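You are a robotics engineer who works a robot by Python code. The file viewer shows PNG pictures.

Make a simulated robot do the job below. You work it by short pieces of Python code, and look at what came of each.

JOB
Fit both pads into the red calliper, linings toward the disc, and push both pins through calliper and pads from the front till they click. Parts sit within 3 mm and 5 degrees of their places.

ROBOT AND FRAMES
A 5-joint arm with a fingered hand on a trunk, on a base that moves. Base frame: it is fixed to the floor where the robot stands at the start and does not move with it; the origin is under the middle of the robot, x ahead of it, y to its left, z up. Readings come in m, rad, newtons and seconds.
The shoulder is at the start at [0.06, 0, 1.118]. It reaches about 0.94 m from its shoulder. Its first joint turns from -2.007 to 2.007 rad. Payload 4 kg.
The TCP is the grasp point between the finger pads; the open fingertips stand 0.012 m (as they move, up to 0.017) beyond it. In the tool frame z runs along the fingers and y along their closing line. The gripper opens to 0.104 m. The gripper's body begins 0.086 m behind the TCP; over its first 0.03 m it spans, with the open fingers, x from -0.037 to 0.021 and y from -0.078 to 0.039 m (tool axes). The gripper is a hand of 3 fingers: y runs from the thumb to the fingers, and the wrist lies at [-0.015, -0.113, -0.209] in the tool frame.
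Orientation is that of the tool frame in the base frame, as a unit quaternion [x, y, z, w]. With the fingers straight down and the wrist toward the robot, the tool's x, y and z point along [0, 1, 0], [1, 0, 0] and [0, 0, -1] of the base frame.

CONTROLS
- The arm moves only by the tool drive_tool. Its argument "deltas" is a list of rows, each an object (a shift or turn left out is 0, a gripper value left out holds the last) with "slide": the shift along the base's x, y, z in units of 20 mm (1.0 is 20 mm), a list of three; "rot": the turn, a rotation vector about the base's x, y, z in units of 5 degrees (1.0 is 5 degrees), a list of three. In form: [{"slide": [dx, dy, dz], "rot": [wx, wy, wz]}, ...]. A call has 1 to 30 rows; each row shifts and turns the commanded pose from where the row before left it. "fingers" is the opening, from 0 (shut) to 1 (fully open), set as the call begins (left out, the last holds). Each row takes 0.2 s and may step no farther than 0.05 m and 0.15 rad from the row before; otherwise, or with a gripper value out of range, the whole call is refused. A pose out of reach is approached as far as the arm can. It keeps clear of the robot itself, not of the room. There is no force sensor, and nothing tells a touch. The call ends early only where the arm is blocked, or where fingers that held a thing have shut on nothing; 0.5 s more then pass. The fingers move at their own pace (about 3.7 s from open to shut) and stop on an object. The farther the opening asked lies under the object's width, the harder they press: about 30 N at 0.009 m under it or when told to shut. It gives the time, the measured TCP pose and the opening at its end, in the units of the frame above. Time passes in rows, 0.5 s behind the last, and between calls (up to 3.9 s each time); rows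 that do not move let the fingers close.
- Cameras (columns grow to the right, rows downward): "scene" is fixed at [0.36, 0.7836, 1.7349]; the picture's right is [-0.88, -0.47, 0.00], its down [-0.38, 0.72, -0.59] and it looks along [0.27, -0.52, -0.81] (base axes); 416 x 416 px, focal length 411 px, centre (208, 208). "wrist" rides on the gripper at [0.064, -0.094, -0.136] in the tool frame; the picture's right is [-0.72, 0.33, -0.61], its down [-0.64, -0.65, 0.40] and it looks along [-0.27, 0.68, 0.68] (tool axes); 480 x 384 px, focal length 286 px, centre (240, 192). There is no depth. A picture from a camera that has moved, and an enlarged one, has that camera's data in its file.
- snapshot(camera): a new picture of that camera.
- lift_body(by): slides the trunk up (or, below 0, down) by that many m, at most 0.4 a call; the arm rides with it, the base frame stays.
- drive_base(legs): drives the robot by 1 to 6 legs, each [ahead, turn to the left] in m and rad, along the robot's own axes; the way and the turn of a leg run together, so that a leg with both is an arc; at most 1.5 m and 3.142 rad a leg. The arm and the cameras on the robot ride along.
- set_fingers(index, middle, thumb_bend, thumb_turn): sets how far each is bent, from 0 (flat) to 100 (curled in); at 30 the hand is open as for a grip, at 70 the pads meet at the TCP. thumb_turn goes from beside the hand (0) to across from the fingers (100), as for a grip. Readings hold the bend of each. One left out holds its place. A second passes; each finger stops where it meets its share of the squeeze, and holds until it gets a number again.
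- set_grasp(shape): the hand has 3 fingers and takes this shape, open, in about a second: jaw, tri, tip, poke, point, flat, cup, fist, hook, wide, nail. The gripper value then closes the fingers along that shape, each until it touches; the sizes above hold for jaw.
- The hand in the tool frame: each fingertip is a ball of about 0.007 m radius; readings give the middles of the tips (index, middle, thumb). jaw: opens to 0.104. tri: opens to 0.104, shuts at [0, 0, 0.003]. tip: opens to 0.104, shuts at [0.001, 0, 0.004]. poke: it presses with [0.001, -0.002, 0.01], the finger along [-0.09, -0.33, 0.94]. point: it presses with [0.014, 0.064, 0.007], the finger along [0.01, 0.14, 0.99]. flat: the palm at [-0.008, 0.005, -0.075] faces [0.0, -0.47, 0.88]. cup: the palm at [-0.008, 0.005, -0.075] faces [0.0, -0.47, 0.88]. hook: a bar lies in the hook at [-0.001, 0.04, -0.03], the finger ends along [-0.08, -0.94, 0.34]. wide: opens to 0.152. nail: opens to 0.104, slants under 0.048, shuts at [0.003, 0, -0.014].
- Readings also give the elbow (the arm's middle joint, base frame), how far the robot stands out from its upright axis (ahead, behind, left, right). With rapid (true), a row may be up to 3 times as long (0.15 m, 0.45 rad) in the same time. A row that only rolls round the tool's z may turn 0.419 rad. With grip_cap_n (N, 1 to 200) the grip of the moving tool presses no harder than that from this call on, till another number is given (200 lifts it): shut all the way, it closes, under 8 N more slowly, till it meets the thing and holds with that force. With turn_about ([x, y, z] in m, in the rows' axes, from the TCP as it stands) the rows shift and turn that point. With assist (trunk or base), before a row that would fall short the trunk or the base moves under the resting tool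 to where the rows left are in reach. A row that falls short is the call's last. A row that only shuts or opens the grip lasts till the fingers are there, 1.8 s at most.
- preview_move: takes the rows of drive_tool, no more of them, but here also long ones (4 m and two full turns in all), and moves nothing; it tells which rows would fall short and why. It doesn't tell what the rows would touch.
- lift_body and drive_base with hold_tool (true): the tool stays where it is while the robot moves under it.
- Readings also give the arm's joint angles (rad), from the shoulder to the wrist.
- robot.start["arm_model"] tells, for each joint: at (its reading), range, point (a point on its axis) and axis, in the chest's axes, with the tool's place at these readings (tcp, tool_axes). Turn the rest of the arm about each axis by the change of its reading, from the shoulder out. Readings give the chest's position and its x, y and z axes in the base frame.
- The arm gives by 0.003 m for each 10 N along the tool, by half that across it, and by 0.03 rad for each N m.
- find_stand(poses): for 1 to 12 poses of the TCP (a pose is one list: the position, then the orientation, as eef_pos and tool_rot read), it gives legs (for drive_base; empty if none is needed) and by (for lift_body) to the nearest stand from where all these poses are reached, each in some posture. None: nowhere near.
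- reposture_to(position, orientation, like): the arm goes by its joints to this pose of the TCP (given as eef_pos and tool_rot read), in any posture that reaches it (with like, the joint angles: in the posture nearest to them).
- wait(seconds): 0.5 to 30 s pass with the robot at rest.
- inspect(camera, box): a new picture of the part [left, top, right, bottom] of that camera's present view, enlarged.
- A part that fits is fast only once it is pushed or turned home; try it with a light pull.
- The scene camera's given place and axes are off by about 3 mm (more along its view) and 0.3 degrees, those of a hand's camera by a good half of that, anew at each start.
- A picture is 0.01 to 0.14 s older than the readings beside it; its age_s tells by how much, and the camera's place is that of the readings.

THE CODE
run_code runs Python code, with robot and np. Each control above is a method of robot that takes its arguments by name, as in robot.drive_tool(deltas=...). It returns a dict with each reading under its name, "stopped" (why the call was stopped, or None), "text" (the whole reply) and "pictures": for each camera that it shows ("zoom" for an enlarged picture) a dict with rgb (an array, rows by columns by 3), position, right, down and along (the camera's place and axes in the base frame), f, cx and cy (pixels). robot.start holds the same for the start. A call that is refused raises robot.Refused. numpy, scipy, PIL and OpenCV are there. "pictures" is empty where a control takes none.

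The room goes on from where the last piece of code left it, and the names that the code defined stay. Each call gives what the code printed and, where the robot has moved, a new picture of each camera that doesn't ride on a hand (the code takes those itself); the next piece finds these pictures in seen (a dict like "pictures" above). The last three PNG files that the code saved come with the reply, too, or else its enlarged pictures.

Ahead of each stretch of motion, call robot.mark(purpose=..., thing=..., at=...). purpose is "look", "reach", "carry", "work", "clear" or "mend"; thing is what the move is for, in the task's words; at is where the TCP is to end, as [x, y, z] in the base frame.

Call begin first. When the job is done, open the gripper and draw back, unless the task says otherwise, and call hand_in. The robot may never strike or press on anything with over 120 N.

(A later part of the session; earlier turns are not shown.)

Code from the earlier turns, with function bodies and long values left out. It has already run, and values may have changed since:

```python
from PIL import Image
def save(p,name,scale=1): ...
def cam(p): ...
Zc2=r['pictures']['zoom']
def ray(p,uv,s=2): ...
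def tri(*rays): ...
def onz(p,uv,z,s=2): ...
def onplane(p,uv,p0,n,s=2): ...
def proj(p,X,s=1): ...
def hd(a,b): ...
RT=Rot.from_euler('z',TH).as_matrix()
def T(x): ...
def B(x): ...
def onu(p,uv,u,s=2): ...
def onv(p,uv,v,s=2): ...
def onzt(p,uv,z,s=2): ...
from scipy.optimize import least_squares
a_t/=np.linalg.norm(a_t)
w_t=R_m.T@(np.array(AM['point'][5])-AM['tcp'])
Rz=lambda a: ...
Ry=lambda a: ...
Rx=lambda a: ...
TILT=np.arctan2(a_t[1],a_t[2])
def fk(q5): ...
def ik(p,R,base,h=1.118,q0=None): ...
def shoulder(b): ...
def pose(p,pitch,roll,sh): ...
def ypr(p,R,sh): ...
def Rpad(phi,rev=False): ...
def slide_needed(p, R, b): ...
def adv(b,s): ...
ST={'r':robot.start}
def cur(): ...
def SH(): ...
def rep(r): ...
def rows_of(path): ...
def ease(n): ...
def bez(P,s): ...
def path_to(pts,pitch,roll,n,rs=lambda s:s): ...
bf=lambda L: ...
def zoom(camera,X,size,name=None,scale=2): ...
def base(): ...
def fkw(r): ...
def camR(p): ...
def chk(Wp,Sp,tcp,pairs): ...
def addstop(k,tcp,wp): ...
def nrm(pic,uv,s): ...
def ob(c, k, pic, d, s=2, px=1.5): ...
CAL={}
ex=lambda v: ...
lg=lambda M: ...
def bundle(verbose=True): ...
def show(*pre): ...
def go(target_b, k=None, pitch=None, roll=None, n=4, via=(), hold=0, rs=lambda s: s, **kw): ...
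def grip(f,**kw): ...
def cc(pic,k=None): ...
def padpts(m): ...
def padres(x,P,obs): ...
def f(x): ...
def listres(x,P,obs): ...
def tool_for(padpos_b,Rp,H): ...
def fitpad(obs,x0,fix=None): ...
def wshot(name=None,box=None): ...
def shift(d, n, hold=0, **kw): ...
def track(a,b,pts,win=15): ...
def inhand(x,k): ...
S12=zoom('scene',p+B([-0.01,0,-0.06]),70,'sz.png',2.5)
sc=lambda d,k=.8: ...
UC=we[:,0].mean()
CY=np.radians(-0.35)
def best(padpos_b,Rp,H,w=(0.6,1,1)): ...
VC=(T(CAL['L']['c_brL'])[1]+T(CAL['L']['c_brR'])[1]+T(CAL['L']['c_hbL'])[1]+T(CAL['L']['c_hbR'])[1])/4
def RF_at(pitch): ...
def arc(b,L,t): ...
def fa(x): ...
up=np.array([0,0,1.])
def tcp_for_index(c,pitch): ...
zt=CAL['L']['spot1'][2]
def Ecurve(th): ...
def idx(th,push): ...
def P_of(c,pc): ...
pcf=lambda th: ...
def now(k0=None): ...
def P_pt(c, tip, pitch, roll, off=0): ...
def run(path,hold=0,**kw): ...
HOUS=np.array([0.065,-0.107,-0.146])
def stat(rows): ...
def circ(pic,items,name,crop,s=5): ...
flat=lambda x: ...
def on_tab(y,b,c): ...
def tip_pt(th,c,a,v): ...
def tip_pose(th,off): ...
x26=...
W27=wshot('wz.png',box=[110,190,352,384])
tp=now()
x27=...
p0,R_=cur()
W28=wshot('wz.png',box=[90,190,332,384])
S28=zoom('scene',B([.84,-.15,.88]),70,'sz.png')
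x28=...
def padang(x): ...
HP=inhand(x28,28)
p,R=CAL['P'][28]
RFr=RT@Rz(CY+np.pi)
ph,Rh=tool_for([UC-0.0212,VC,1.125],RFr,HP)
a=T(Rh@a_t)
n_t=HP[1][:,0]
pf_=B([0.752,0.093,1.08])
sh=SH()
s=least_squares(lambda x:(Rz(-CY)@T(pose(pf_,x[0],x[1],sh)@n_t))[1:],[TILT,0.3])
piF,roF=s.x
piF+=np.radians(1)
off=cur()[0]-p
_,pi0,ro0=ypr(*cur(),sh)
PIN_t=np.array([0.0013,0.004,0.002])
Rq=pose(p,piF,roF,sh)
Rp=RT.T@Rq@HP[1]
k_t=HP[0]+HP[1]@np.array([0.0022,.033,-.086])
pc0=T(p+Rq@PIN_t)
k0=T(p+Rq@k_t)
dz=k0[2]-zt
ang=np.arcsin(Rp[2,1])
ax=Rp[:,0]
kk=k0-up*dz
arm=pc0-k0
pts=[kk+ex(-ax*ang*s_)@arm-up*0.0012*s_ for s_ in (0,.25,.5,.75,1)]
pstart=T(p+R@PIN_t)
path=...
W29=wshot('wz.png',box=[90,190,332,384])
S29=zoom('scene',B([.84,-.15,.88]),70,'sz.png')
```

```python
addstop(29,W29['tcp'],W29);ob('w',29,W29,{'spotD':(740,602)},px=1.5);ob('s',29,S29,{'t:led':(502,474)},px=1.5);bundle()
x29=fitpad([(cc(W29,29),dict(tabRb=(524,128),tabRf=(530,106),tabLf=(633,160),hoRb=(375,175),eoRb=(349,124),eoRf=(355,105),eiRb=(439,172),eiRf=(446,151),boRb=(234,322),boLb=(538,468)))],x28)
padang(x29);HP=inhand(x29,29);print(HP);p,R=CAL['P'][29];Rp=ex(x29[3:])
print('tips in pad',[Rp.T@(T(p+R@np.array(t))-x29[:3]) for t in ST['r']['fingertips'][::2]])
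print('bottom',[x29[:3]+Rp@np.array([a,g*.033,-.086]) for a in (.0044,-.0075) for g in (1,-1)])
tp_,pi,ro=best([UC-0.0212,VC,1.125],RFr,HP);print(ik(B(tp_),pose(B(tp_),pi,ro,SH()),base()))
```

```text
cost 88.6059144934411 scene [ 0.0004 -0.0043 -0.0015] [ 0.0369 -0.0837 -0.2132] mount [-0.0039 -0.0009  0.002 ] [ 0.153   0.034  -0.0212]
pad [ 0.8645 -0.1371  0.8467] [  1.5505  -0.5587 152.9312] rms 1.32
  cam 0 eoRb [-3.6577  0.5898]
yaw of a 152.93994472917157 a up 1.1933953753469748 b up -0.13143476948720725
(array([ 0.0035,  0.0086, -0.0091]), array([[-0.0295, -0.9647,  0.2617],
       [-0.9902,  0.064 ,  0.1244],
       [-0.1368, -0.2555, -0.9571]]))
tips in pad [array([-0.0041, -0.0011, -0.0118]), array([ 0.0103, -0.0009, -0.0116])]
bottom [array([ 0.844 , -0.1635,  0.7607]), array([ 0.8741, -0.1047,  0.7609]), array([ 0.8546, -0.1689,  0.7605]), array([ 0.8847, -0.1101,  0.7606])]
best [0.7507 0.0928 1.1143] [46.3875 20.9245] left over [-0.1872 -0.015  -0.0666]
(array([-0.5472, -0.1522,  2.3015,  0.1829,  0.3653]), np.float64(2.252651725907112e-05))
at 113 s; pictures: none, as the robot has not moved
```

```python
print('housing now',T(p+R@HOUS))
off=cur()[0]-p;tg=tp_+[0,0,0.0]
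via=[[0.857,-0.15,0.93],[0.84,-0.18,1.17],[0.76,-0.02,1.18],[tg[0],tg[1],1.16]]
path=path_to([B(x)+off for x in via+[tg]],pi,ro,22)
for a,b in path[::2]:print(T(a),T(a+b@HOUS))
run(path)
p,R=cur()
W30=wshot('wz.png',box=[70,150,330,358])
S30=zoom('scene',p+B([0.01,0,-0.06]),70,'sz.png',2.5)
S30h=zoom('scene',p+R@CAL['L']['t:led'],70,'sh.png')
```

```text
housing now [ 0.7643 -0.0505  0.9821]
[ 0.8571 -0.1343  0.8363] [ 0.764  -0.0507  0.9823]
[ 0.857  -0.1361  0.8473] [ 0.7639 -0.0525  0.9933]
[ 0.8554 -0.1412  0.8865] [ 0.7629 -0.0566  1.0323]
[ 0.8479 -0.143   0.9614] [ 0.7555 -0.0577  1.1069]
[ 0.8326 -0.1288  1.0398] [ 0.7383 -0.045   1.185 ]
[ 0.8121 -0.0956  1.1004] [ 0.713  -0.017   1.2453]
[ 0.7902 -0.0478  1.1378] [0.6839 0.0215 1.2823]
[0.7708 0.006  1.1523] [0.657  0.0628 1.2965]
[0.7574 0.0546 1.148 ] [0.6376 0.0986 1.2919]
[0.7515 0.0843 1.1325] [0.6286 0.1202 1.2761]
[0.7504 0.0919 1.1194] [0.6267 0.1257 1.2627]
[0.7504 0.0925 1.1145] [0.6266 0.1261 1.2578]
rows 22 max step 0.0421 max rot 0.059
t 117.3 stopped None | tcp(bench) [0.7515 0.0935 1.112 ] ypr [12.8965 46.3118 21.402 ] | open 0.0094 [68.0, 100.0, 72.0, 100.0] 
  q [-0.545, -0.147, 0.0, 2.3, 0.0, 0.178, 0.368] base [0.2504, 0.0481, -0.096] chest [0.2532, 0.0465, 1.1176] 
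  tips [[0.0016, 0.0111, 0.003], [-0.0086, -0.002, -0.0591], [0.0017, -0.0028, 0.0013]]
at 117 s; pictures: scene, wz.png, sz.png, sh.png
```

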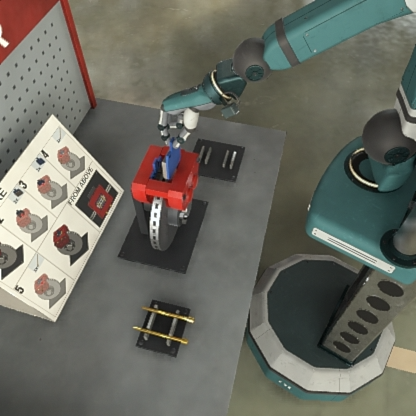

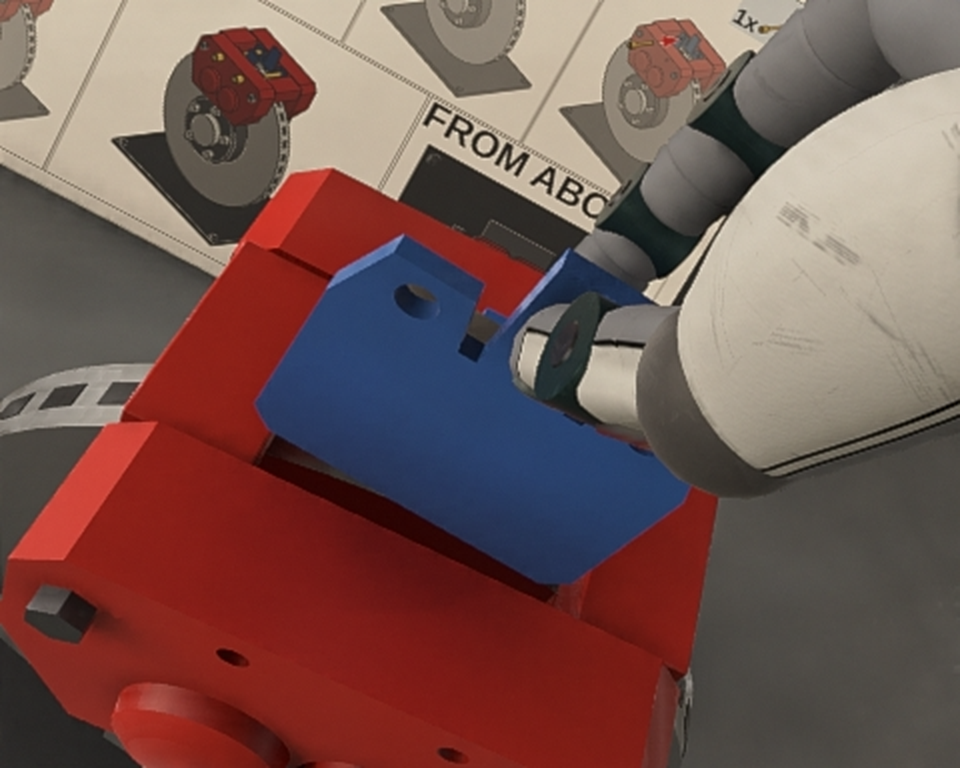

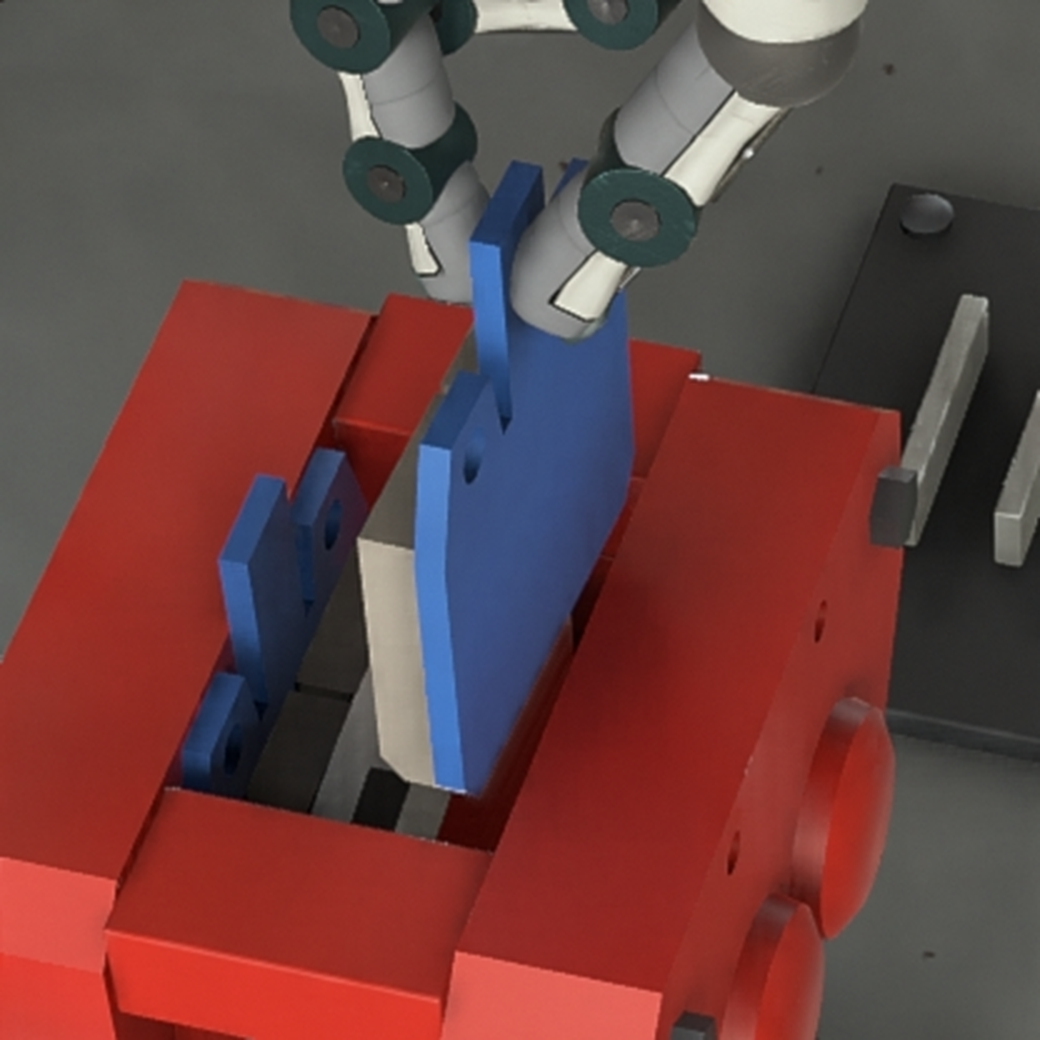

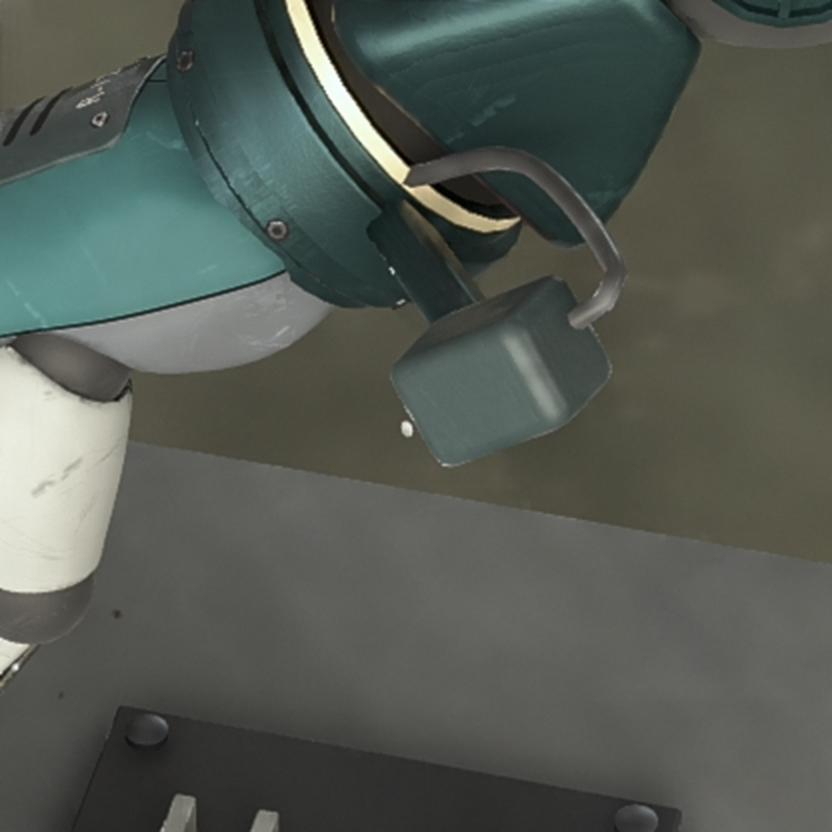

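```python
addstop(30,W30['tcp'],W30);ob('s',30,S30h,{'t:led':(406.5,429)},px=1)
ob('w',30,W30,{'c_bbL':(332,168),'c_bfL':(275,249),'c_hfL':(233,657.5),'c_hfR':(452.5,755),'c_fbL':(157,422),'c_ffL':(66,559)},px=1.5)
ob('s',0,S30,{'c_hfL':(734.5,852),'c_hfR':(821,621),'c_fbL':(457,951),'c_ffL':(662,993)},s=2.5,px=1.5)
bundle();show('c_h','c_f')
x30=fitpad([(cc(W30,30),dict(tabRb=(561,268),tabRf=(567,248),hoRb=(417,301),eoRb=(396,254),eoRf=(403,235),eiRb=(479,304),eiRf=(485,284),boRb=(269,430),boLb=(538,583))),
 (cc(S30),sc(dict(tabRf=(471,240),tabRb=(499,245),tabLf=(514,161),tabLb=(542,165),eiRf=(460,372),eiRb=(488,376),eoRf=(419,444),eoRb=(449,448),ltRf=(358,538),hoRb=(473,458),boRf=(436,788),boRb=(465,793))))],np.r_[.758,.093,1.123,0,0,np.pi-.005])
padang(x30);HP=inhand(x30,30);p,R=CAL['P'][30];Rp=ex(x30[3:]);print(T(p))
print('bottom',[x30[:3]+Rp@np.array([a,g*.033,c]) for a,c in ((.0044,-.086),(-.0103,-.081)) for g in (1,-1)])
we=np.array([onzt(cc(Zc2),uv,T(CAL['L']['c_fbL'])[2],2.5) for uv in [(235,672),(491,106),(577,743),(812,167)]]);UC=we[:,0].mean();print(we,UC)
VC=np.mean([T(CAL['L'][n])[1] for n in ('c_hfL','c_hfR','c_hbL','c_hbR','c_brL','c_brR')]);print(VC)
tp_,pi,ro=best([UC-0.0213,VC,1.085],RFr,HP)
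```

```text
cost 94.5446277904674 scene [ 0.0003 -0.0038 -0.002 ] [ 0.0075 -0.0915 -0.2112] mount [-0.0038 -0.0009  0.0019] [ 0.1436  0.0312 -0.0246]
c_fbL [0.7529 0.1538 1.0279]
c_ffL [0.7218 0.1536 1.0275]
c_hbL [0.8058 0.1173 1.018 ]
c_hbR [0.8053 0.0696 1.0181]
c_hfL [0.7213 0.1178 1.0178]
c_hfR [0.7209 0.07   1.018 ]
pad [0.759  0.0935 1.1219] [ -0.1958  -6.6572 177.2436] rms 1.73
  cam 0 eiRb [-3.3043 -0.9413]
  cam 1 hoRb [-1.3565 -3.7895]
  cam 1 boRf [ 5.4204 -0.1076]
  cam 1 boRb [4.6378 1.2022]
yaw of a 177.36576942621107 a up -0.02764653072621418 b up -4.302636025054546
[0.7519 0.0935 1.1123]
bottom [array([0.7535, 0.0673, 1.0336]), array([0.7565, 0.133 , 1.0386]), array([0.7681, 0.0662, 1.0386]), array([0.7712, 0.1319, 1.0436])]
[[0.8061 0.1533 1.0279]
 [0.8051 0.0331 1.0279]
 [0.7528 0.1537 1.0279]
 [0.7517 0.0333 1.0279]] 0.778919658689765
0.09368078473113578
best [0.7506 0.0911 1.0755] [45.5329 17.5395] left over [1.6656 0.142  0.5727]
at 117 s; pictures: none, as the robot has not moved
```

```python
tp_,pi,ro=best([UC-0.0213,VC,1.085],RFr,HP,w=(0.5,1,1))
go(tp_,30,pitch=pi,roll=ro,via=[tp_+[0,0,.036],tp_+[0,0,.028]],n=9,rs=lambda s:min(1,s/0.35))
W31=wshot('wz.png',box=[70,150,330,358])
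S31=zoom('scene',B([0.765,0.093,1.05]),70,'sz.png',2.5)
```

```text
best [0.7506 0.091  1.0755] [45.5949 17.7239] left over [1.8078 0.108  0.4323]
rows 9 max step 0.0090 max rot 0.028
t 119.6 stopped None | tcp(bench) [0.754  0.092  1.0839] ypr [12.7305 46.2772 17.1524] | open 0.0103 [68.0, 100.0, 72.0, 100.0] 
  q [-0.546, -0.093, 0.0, 2.337, 0.0, 0.089, 0.3] base [0.2504, 0.0481, -0.096] chest [0.2525, 0.0463, 1.1178] 
  tips [[0.0009, 0.0113, 0.0024], [-0.0078, -0.0023, -0.0592], [0.002, -0.002, 0.001]]
at 120 s; pictures: scene, wz.png, sz.png
```

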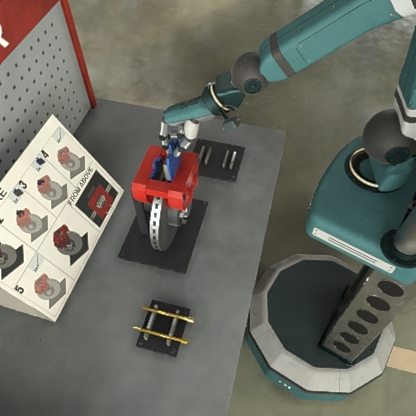

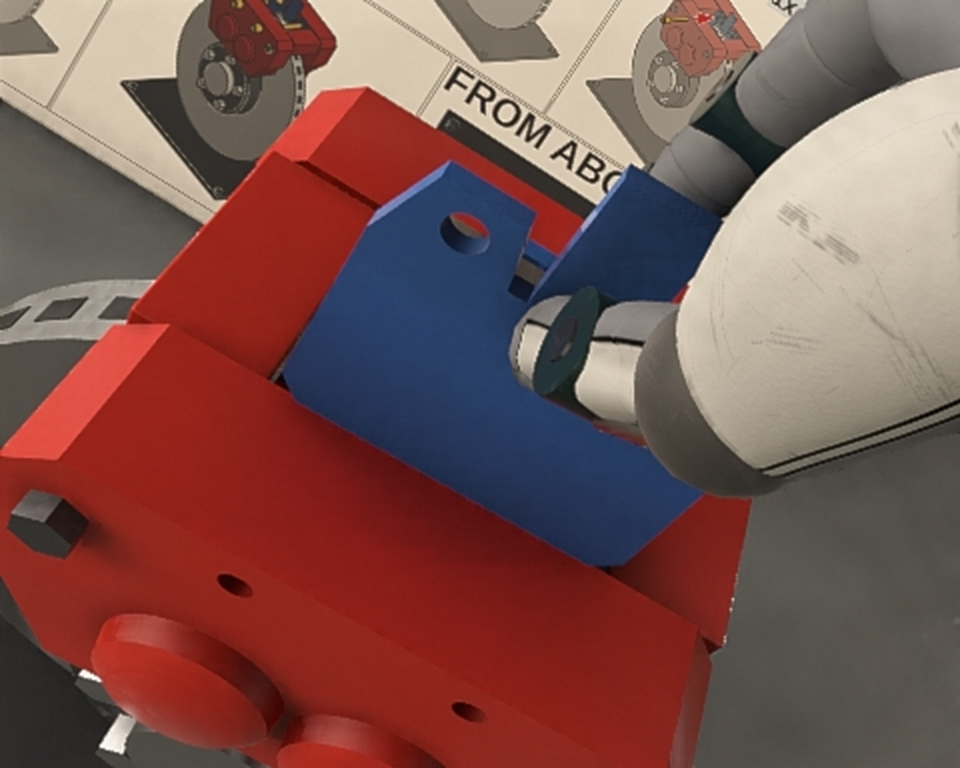

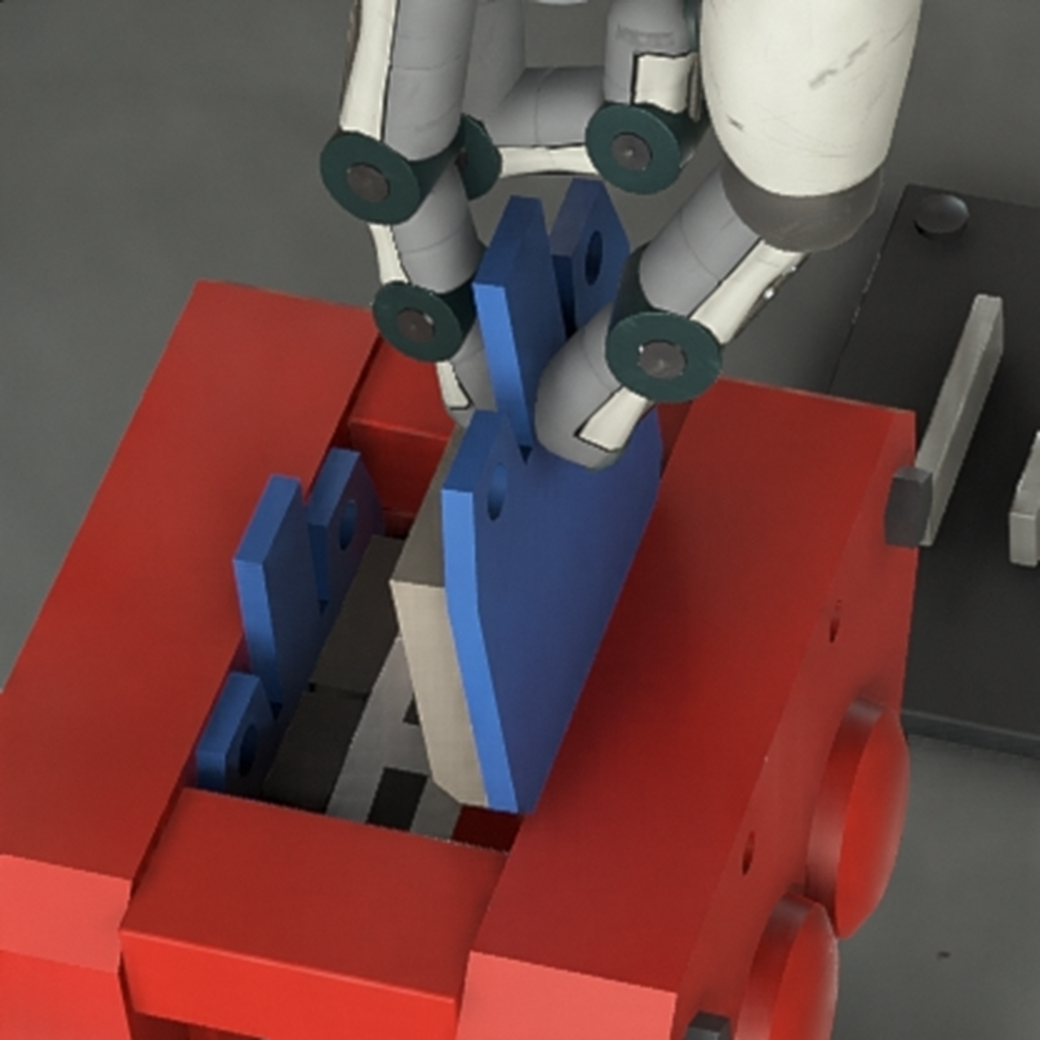

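```python
robot.mark(purpose='mend',thing='front pad',at=B([0.754,0.092,1.089]).tolist())
rep(robot.drive_tool(deltas=[{'slide':(B([0.001,0,0.0045])/0.02).tolist()}]*3))
W32=wshot('wz.png',box=[70,150,330,358])
S32=zoom('scene',B([0.765,0.093,1.05]),70,'sz.png',2.5)
p,R=cur();S32h=zoom('scene',p+R@CAL['L']['t:led'],70,'sh.png')
```

```text
t 120.6 stopped None | tcp(bench) [0.7547 0.0921 1.0882] ypr [12.7467 45.5006 17.1892] | open 0.0094 [68.0, 100.0, 72.0, 100.0] 
  q [-0.545, -0.096, 0.0, 2.318, 0.0, 0.126, 0.3] base [0.2504, 0.0481, -0.096] chest [0.2531, 0.0465, 1.1175] 
  tips [[0.0009, 0.0113, 0.0024], [-0.0078, -0.0023, -0.0592], [0.002, -0.0028, 0.0004]]
at 121 s; pictures: scene, wz.png, sz.png, sh.png
```

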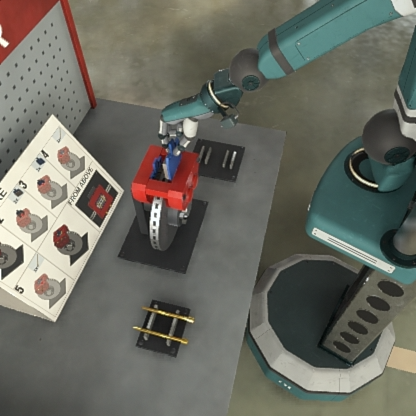

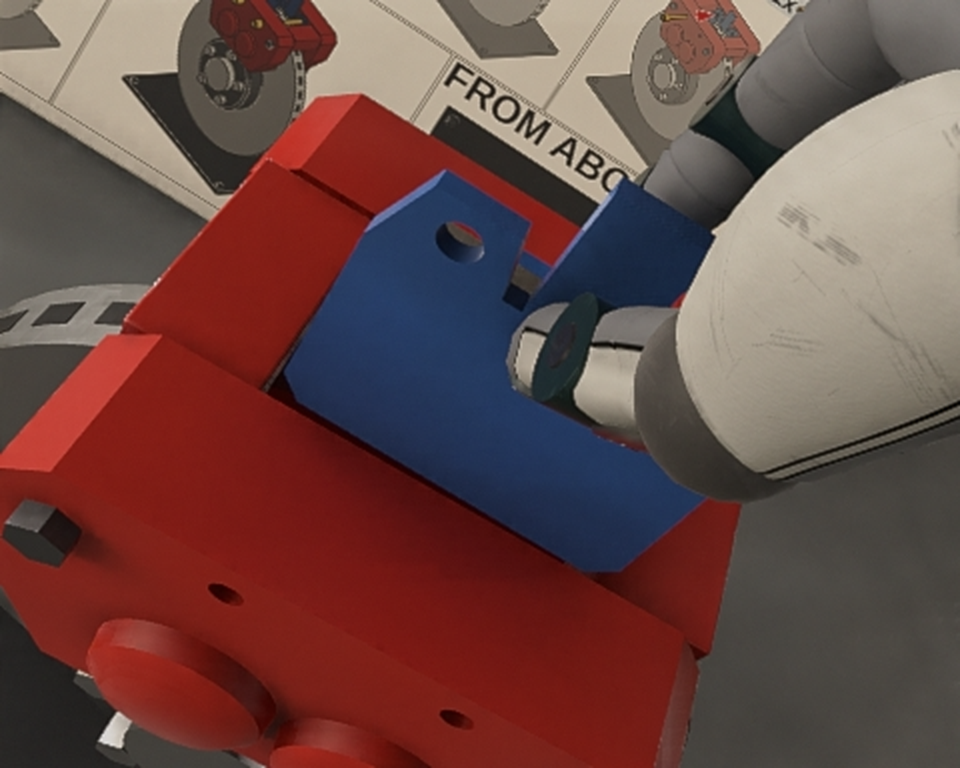

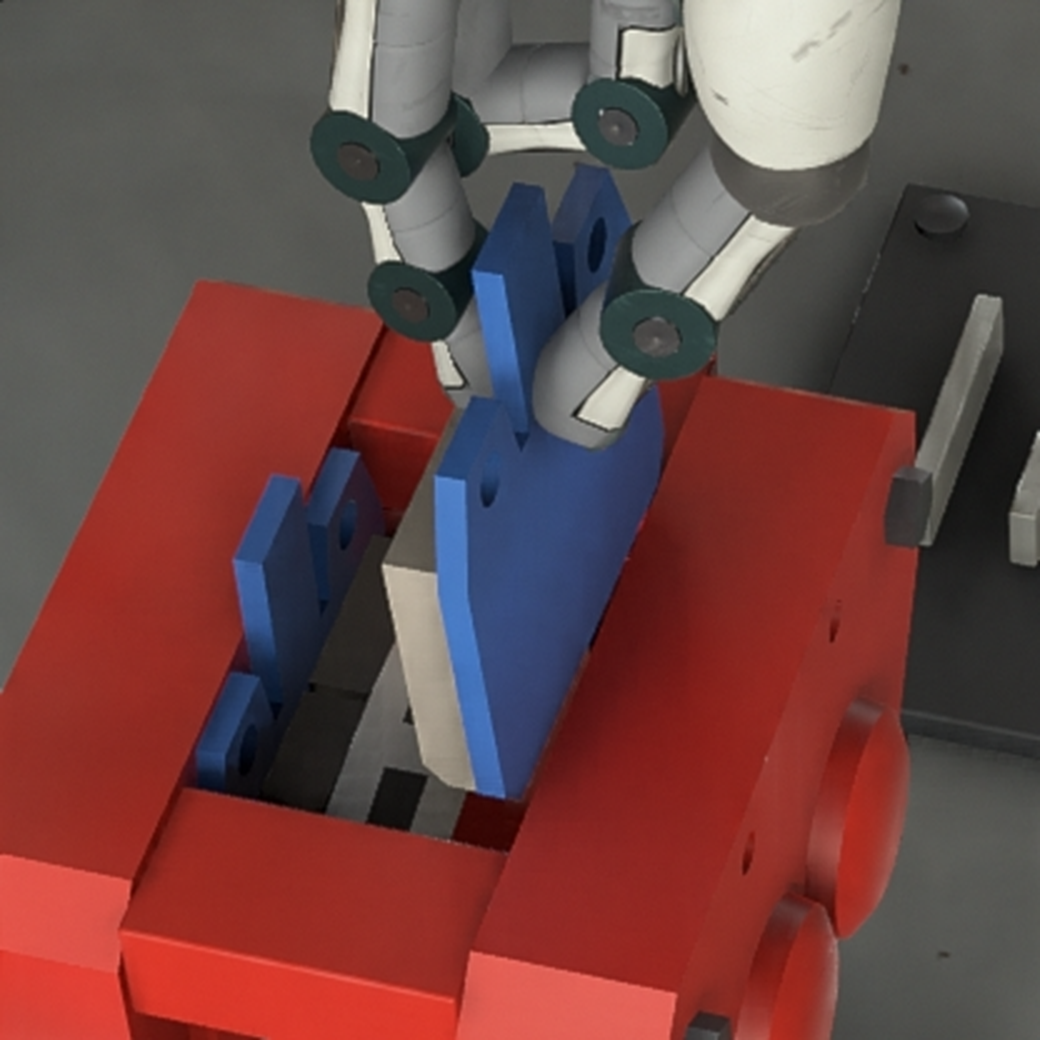

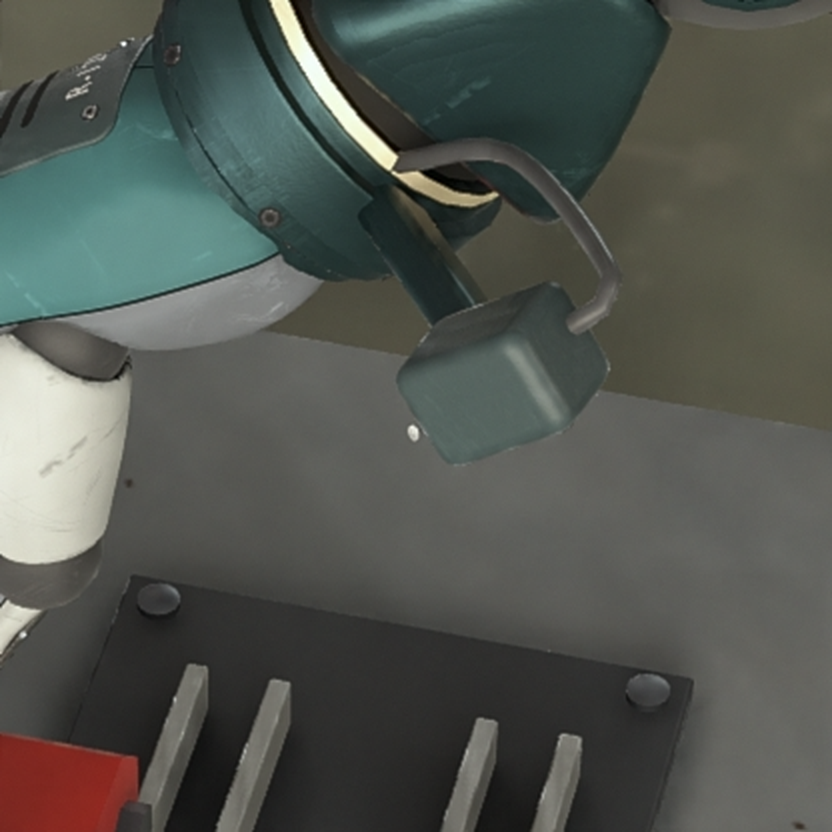

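```python
addstop(32,W32['tcp'],W32);ob('s',32,S32h,{'t:led':(413.5,432.5)},px=1)
ob('w',32,W32,{'c_bbL':(361,94),'c_bfL':(299,170),'c_hfL':(226,594),'c_hfR':(456,719),'c_fbL':(161,335),'c_ffL':(51,470)},px=1.5)
bundle()
x32=fitpad([(cc(W32,32),dict(tabRb=(617,198),tabRf=(622,178),hoRb=(460,242),eoRb=(440,187),eoRf=(446,169),eiRb=(526,239),eiRf=(531,220),boRb=(296,402),boLb=(584,572))),
 (cc(S32),sc(dict(tabRf=(474,269),tabRb=(503,275),tabLf=(514,183),tabLb=(543,187),eiRf=(471,396),eiRb=(499,400),eoRf=(436,474),eoRb=(466,479),eoLf=(579,165),eoLb=(606,169),ltRf=(383,564),hoRb=(490,479),hoLb=(598,245),boRf=(476,791),boRb=(505,797))))],x30)
padang(x32);HP=inhand(x32,32);p,R=CAL['P'][32];Rp=ex(x32[3:]);print(T(p))
print('bottom',[x32[:3]+Rp@np.array([a,g*.033,c]) for a,c in ((.0044,-.086),(-.0103,-.081)) for g in (1,-1)])
print('tips in pad',[Rp.T@(T(p+R@np.array(t))-x32[:3]) for t in ST['r']['fingertips'][::2]])
tp_,pi,ro=best([UC-0.0205,VC,1.105],RFr,HP,w=(0.5,1,1))
```

```text
cost 98.263437515553 scene [ 0.0006 -0.0038 -0.0019] [ 0.0091 -0.0792 -0.2188] mount [-0.0038 -0.001   0.0018] [ 0.1443  0.0351 -0.0241]
pad [0.7617 0.0929 1.1159] [  3.4332   0.3261 178.2488] rms 2.46
  cam 0 eoRb [-3.7448 -0.5391]
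  cam 0 eiRb [-3.5455  2.2748]
  cam 0 eiRf [0.7703 4.274 ]
  cam 0 boRb [ 2.7989 -5.1912]
  cam 0 boLb [-1.2698 -4.6286]
  cam 1 boRf [8.8664 1.1255]
  cam 1 boRb [7.8775 0.7056]
yaw of a 178.27717609201085 a up 2.2032226891402025 b up 0.24262436896942258
[0.7538 0.0917 1.0881]
bottom [array([0.753 , 0.0598, 1.0302]), array([0.7549, 0.1257, 1.03  ]), array([0.7678, 0.0593, 1.0347]), array([0.7698, 0.1253, 1.0344])]
tips in pad [array([-0.0047, -0.0002, -0.0284]), array([ 0.0096, -0.0008, -0.0285])]
best [0.7516 0.0928 1.0769] [47.536  15.8377] left over [-0.6245 -0.0351 -0.1596]
at 121 s; pictures: none, as the robot has not moved
```

```python
_pp=padpts
def padpts(m):
    P=_pp(m)
    for s,g in (('L',1),('R',-1)):
        for f,a in (('f',0),('b',m['tb'])):P['ch'+s+f]=np.array([a,g*.038,-.081])
    return P
o32=[(cc(W32,32),dict(tabRb=(617,198),tabRf=(622,178),hoRb=(460,242),eoRb=(440,187),eoRf=(446,169),eiRb=(526,239),eiRf=(531,220),boRb=(296,402),boLb=(584,572),chLb=(621,571))),
 (cc(S32),sc(dict(tabRf=(474,269),tabRb=(503,275),tabLf=(514,183),tabLb=(543,187),eiRf=(471,396),eiRb=(499,400),eoRf=(436,474),eoRb=(466,479),eoLf=(579,165),eoLb=(606,169),ltRf=(383,564),hoRb=(490,479),hoLb=(598,245),chRf=(476,791),chRb=(505,797))))]
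x32=fitpad(o32,x32)
padang(x32);HP=inhand(x32,32);p,R=CAL['P'][32];Rp=ex(x32[3:]);print(T(p))
print('bottom',[x32[:3]+Rp@np.array([a,g*.033,c]) for a,c in ((.0044,-.086),(-.0103,-.081)) for g in (1,-1)])
tp_,pi,ro=best([UC-0.0205,VC,1.105],RFr,HP,w=(0.5,1,1))
x30b=fitpad([(cc(W30,30),dict(tabRb=(561,268),tabRf=(567,248),hoRb=(417,301),eoRb=(396,254),eoRf=(403,235),eiRb=(479,304),eiRf=(485,284),boRb=(269,430),boLb=(538,583))),
 (cc(S30),sc(dict(tabRf=(471,240),tabRb=(499,245),tabLf=(514,161),tabLb=(542,165),eiRf=(460,372),eiRb=(488,376),eoRf=(419,444),eoRb=(449,448),ltRf=(358,538),hoRb=(473,458),chRf=(436,788),chRb=(465,793))))],x30);padang(x30b)
zd=T(CAL['L']['c_vent0']);print(zd,'disc edges',[onzt(cc(S12),uv,zd[2],2.5) for uv in [(552,746),(675,768)]])
print(np.array([onzt(cc(Zc2),uv,T(CAL['L']['c_fbL'])[2],2.5) for uv in [(235,672),(491,106),(577,743),(812,167)]]))
```

```text
pad [0.7617 0.093  1.116 ] [  4.1297   0.7207 178.3161] rms 1.76
  cam 0 tabRb [-1.7215 -3.3429]
  cam 0 eoRb [-4.0424 -0.1785]
  cam 0 eiRb [-3.5397  2.3105]
  cam 0 eiRf [0.6593 4.4011]
  cam 0 chLb [-4.241   1.3839]
  cam 1 chRf [0.6128 3.3006]
yaw of a 178.35332086952346 a up 2.6461969799557203 b up 0.5006197818563299
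[0.7538 0.0917 1.0881]
bottom [array([0.7524, 0.0595, 1.0306]), array([0.7543, 0.1255, 1.03  ]), array([0.7673, 0.0591, 1.0349]), array([0.7692, 0.1251, 1.0343])]
best [0.7518 0.0929 1.0768] [48.0178 15.9635] left over [-0.6839 -0.0383 -0.1777]
pad [0.7592 0.0937 1.1222] [  0.6596  -6.4863 177.4948] rms 1.28
  cam 0 eiRb [-3.3198 -0.9601]
  cam 1 hoRb [-0.1598 -4.0094]
yaw of a 177.63155232439343 a up 0.5121865707912954 b up -4.174971025674685
[0.7794 0.0936 1.0097] disc edges [array([0.7895, 0.0937, 1.0097]), array([0.7695, 0.0933, 1.0097])]
[[0.8061 0.1535 1.0282]
 [0.8051 0.0333 1.0282]
 [0.7528 0.1539 1.0282]
 [0.7517 0.0336 1.0282]]
at 121 s; pictures: none, as the robot has not moved
```

```python
robot.mark(purpose='carry',thing='front pad',at=B([0.751,0.093,1.039]).tolist())
tp_,pi,ro=best([UC-0.0195,VC,1.102],RFr,HP,w=(0.5,1,1))
go(tp_,32,pitch=pi,roll=ro,via=[tp_+[0.001,0,.016],tp_+[0.001,0,.012]],n=6,rs=lambda s:min(1,s/0.5))
W33=wshot('wz.png',box=[70,150,330,358])
S33=zoom('scene',B([0.765,0.093,1.05]),70,'sz.png',2.5)
p,R=cur();S33h=zoom('scene',p+R@CAL['L']['t:led'],70,'sh.png')
```

```text
best [0.7528 0.0929 1.0738] [48.0139 15.9333] left over [-0.7066 -0.0395 -0.1836]
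rows 6 max step 0.0059 max rot 0.022
t 122.2 stopped None | tcp(bench) [0.7527 0.0933 1.0753] ypr [13.0151 48.0502 16.2593] | open 0.0084 [69.0, 100.0, 72.0, 100.0] 
  q [-0.55, -0.084, 0.0, 2.372, 0.0, 0.014, 0.281] base [0.2504, 0.0481, -0.096] chest [0.2532, 0.0466, 1.1176] 
  tips [[0.0015, 0.01, 0.0023], [-0.0078, -0.0023, -0.0592], [0.0023, -0.0042, 0.002]]
at 122 s; pictures: scene, wz.png, sz.png, sh.png
```

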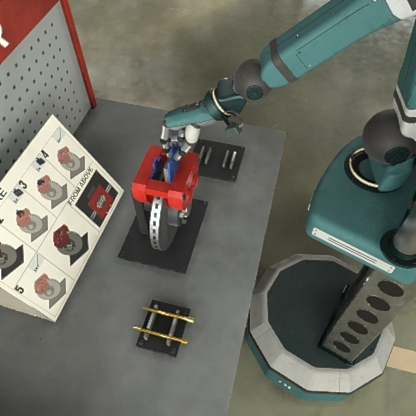

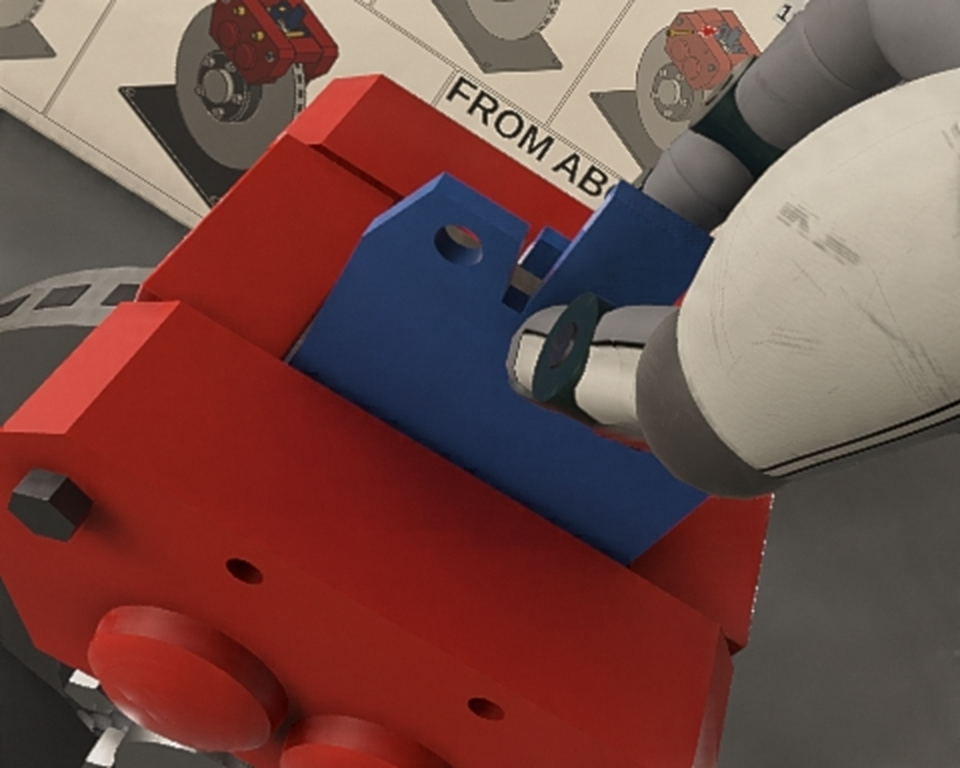

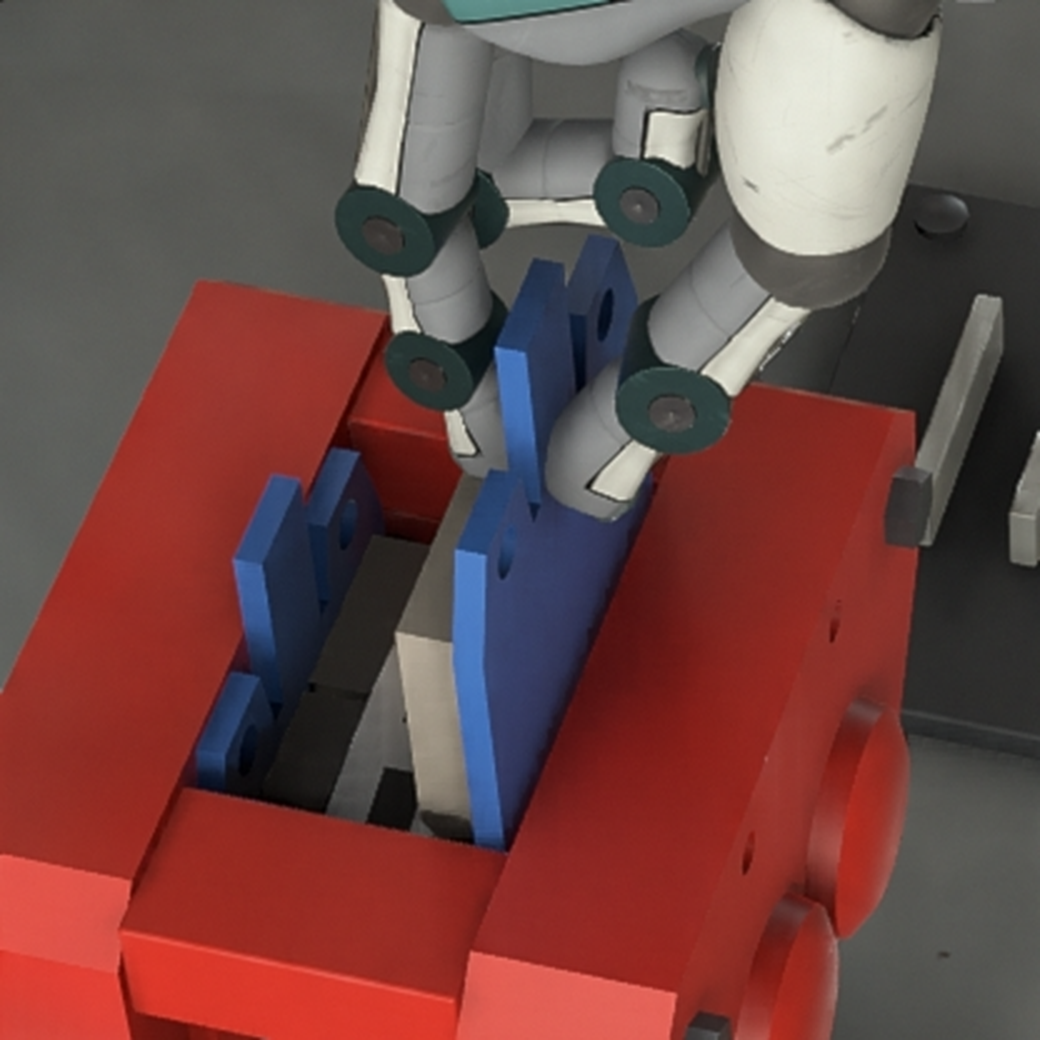

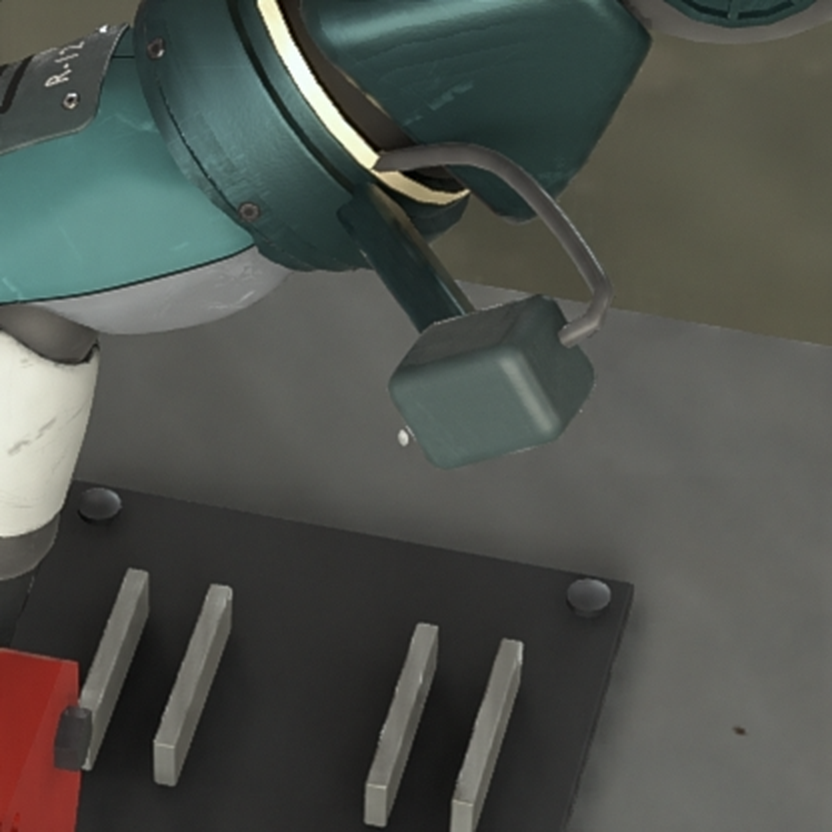

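```python
addstop(33,W33['tcp'],W33);ob('s',33,S33h,{'t:led':(403.5,437.5)},px=1)
ob('w',33,W33,{'c_bbL':(383,74),'c_bfL':(320,146),'c_hfL':(244.5,571),'c_hfR':(485.5,709),'c_fbL':(178,301),'c_ffL':(64,435)},px=1.5)
bundle()
x33=fitpad([(cc(W33,33),dict(tabRf=(621,179),hoRb=(458,244),eoRb=(438,189),eoRf=(444,171),eiRf=(529,224))),
 (cc(S33),sc(dict(tabRf=(495,346),tabRb=(525,351),tabLf=(535,258),tabLb=(564,263),eiRf=(491,470),eiRb=(519,474),eoRf=(455,548),eoRb=(485,554),eoLf=(590,236),eoLb=(617,240),ltRf=(396,631),hoRb=(507,553),hoLb=(607,313))))],x32)
padang(x33);Rp=ex(x33[3:]);bt=np.array([x33[:3]+Rp@np.array([a,g*.033,c]) for a,c in ((.0044,-.086),(-.0103,-.081)) for g in (1,-1)]);print(bt)
du=0.7527-bt[:2,0].mean();dv=VC-(x33[:3]+Rp@[0,0,-.06])[1];print(du,dv)
if abs(du)<0.003 and abs(dv)<0.002:
    rep(robot.drive_tool(deltas=[{'slide':(B(d)/0.02).tolist()} for d in ([du*.6,dv*.6,-.002],[du*.4,dv*.4,-.004],[0,0,-.005],[0,0,-.005],[0,0,-.003])]))
    W34=wshot('wz.png',box=[70,150,330,358]);S34=zoom('scene',B([0.765,0.093,1.05]),70,'sz.png',2.5)
```

```text
cost 101.96887686999264 scene [ 0.0005 -0.0039 -0.0019] [ 0.0128 -0.0793 -0.2137] mount [-0.0038 -0.0009  0.0019] [ 0.1482  0.0417 -0.0217]
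pad [0.7589 0.0945 1.103 ] [ -0.3274   0.9315 179.3393] rms 1.08
  cam 0 eoRb [-4.3618 -1.056 ]
yaw of a 179.34306855545148 a up -0.21257858883834876 b up 0.5939442537812648
[[0.7545 0.0607 1.0173]
 [0.7552 0.1267 1.0167]
 [0.7691 0.0606 1.0224]
 [0.7699 0.1266 1.0217]]
-0.002144951039719234 -0.00024246385904247436
t 123.7 stopped None | tcp(bench) [0.7504 0.0942 1.0555] ypr [13.2354 48.0649 16.3439] | open 0.0082 [68.0, 100.0, 72.0, 100.0] 
  q [-0.552, -0.049, 0.0, 2.403, 0.0, -0.052, 0.283] base [0.2504, 0.0481, -0.096] chest [0.2531, 0.0465, 1.1176] 
  tips [[0.0012, 0.011, 0.0039], [-0.0078, -0.0023, -0.0592], [0.0007, -0.0039, 0.0021]]
at 124 s; pictures: scene, wz.png, sz.png
```

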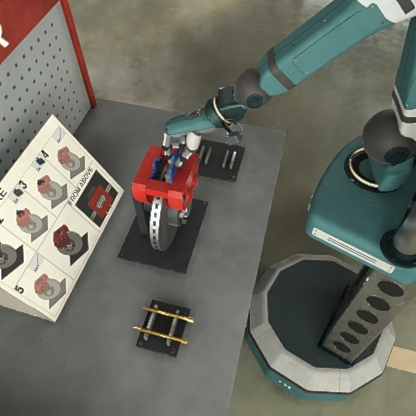

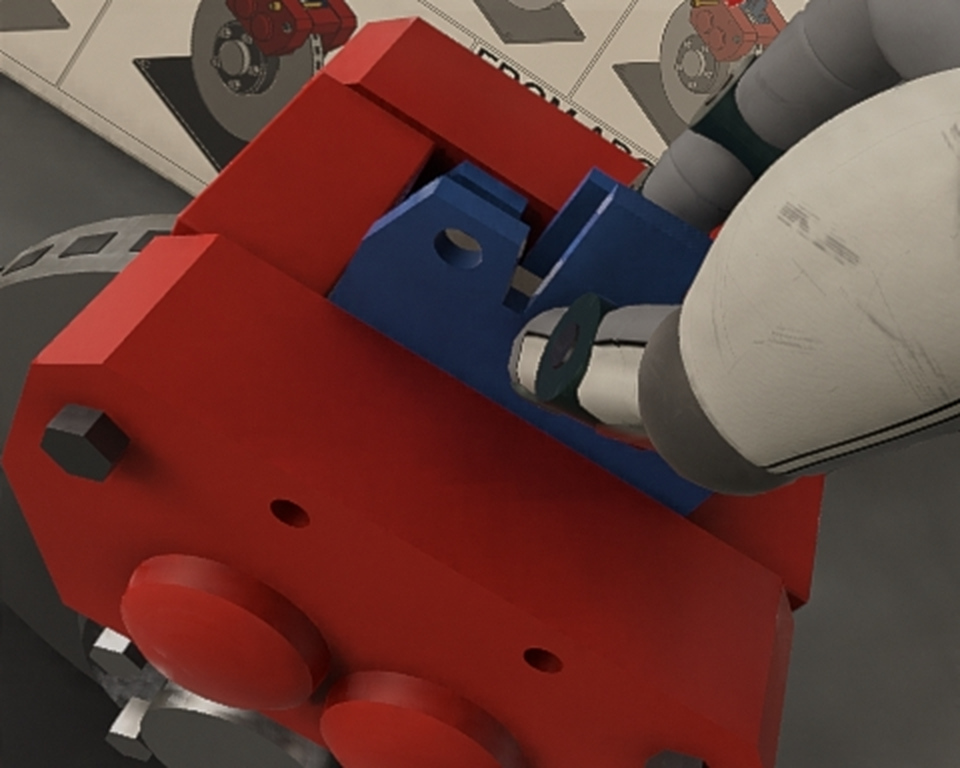

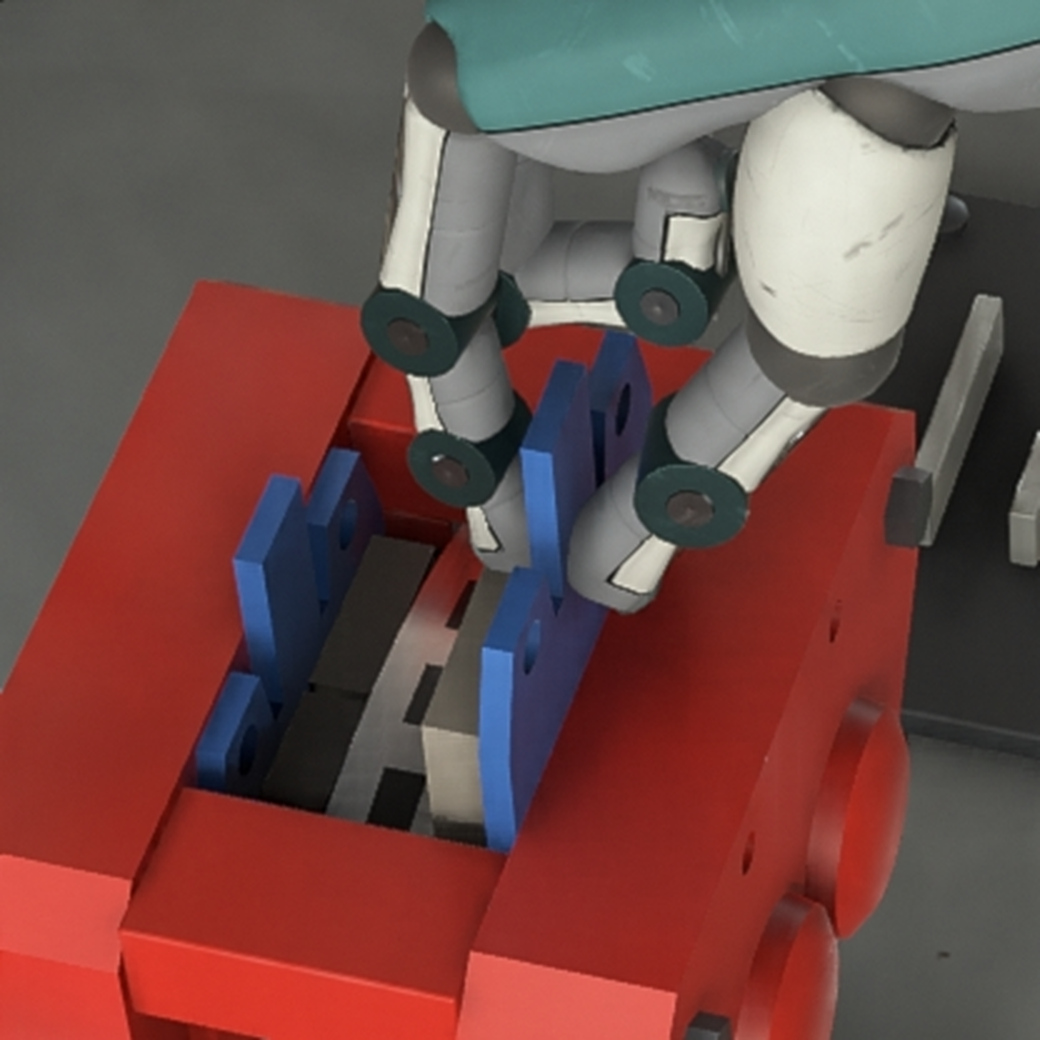

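```python
rep(robot.drive_tool(deltas=[{'slide':(B(np.array([0.0004,-0.0003,-0.0165])*d)/0.02).tolist()} for d in np.diff(ease(4))]))
Wa=wshot(box=[70,150,330,358]);Sa=zoom('scene',B([0.765,0.093,1.05]),70)
rep(robot.drive_tool(deltas=[{'slide':[0,0,0]}]*4,fingers=0,grip_cap_n=1))
W35=wshot('wz.png',box=[70,150,330,358]);S35=zoom('scene',B([0.765,0.093,1.05]),70)
Image.fromarray(np.hstack([Sa['rgb'],S35['rgb']])).resize((1664,832),Image.LANCZOS).save('sz.png')
```

```text
t 124.7 stopped None | tcp(bench) [0.7503 0.0917 1.0403] ypr [12.8232 48.0504 16.1311] | open 0.0082 [68.0, 100.0, 72.0, 100.0] 
  q [-0.548, -0.009, 0.0, 2.419, 0.0, -0.108, 0.281] base [0.2504, 0.0481, -0.094] chest [0.253, 0.0465, 1.1177] 
  tips [[0.0012, 0.011, 0.0039], [-0.0078, -0.0023, -0.0592], [0.0009, -0.0029, 0.0019]]
t 125.9 stopped None | tcp(bench) [0.7493 0.0931 1.0405] ypr [13.1858 48.2047 16.4036] | open 0.008 [65.0, 97.0, 72.0, 100.0] 
  q [-0.55, -0.012, 0.0, 2.421, 0.0, -0.108, 0.281] base [0.2504, 0.0481, -0.096] chest [0.253, 0.0465, 1.1177] 
  tips [[-0.0001, 0.0128, 0.0033], [-0.0083, -0.0045, -0.0537], [-0.0001, -0.0049, 0.0019]]
at 126 s; pictures: scene, wz.png, sz.png
```

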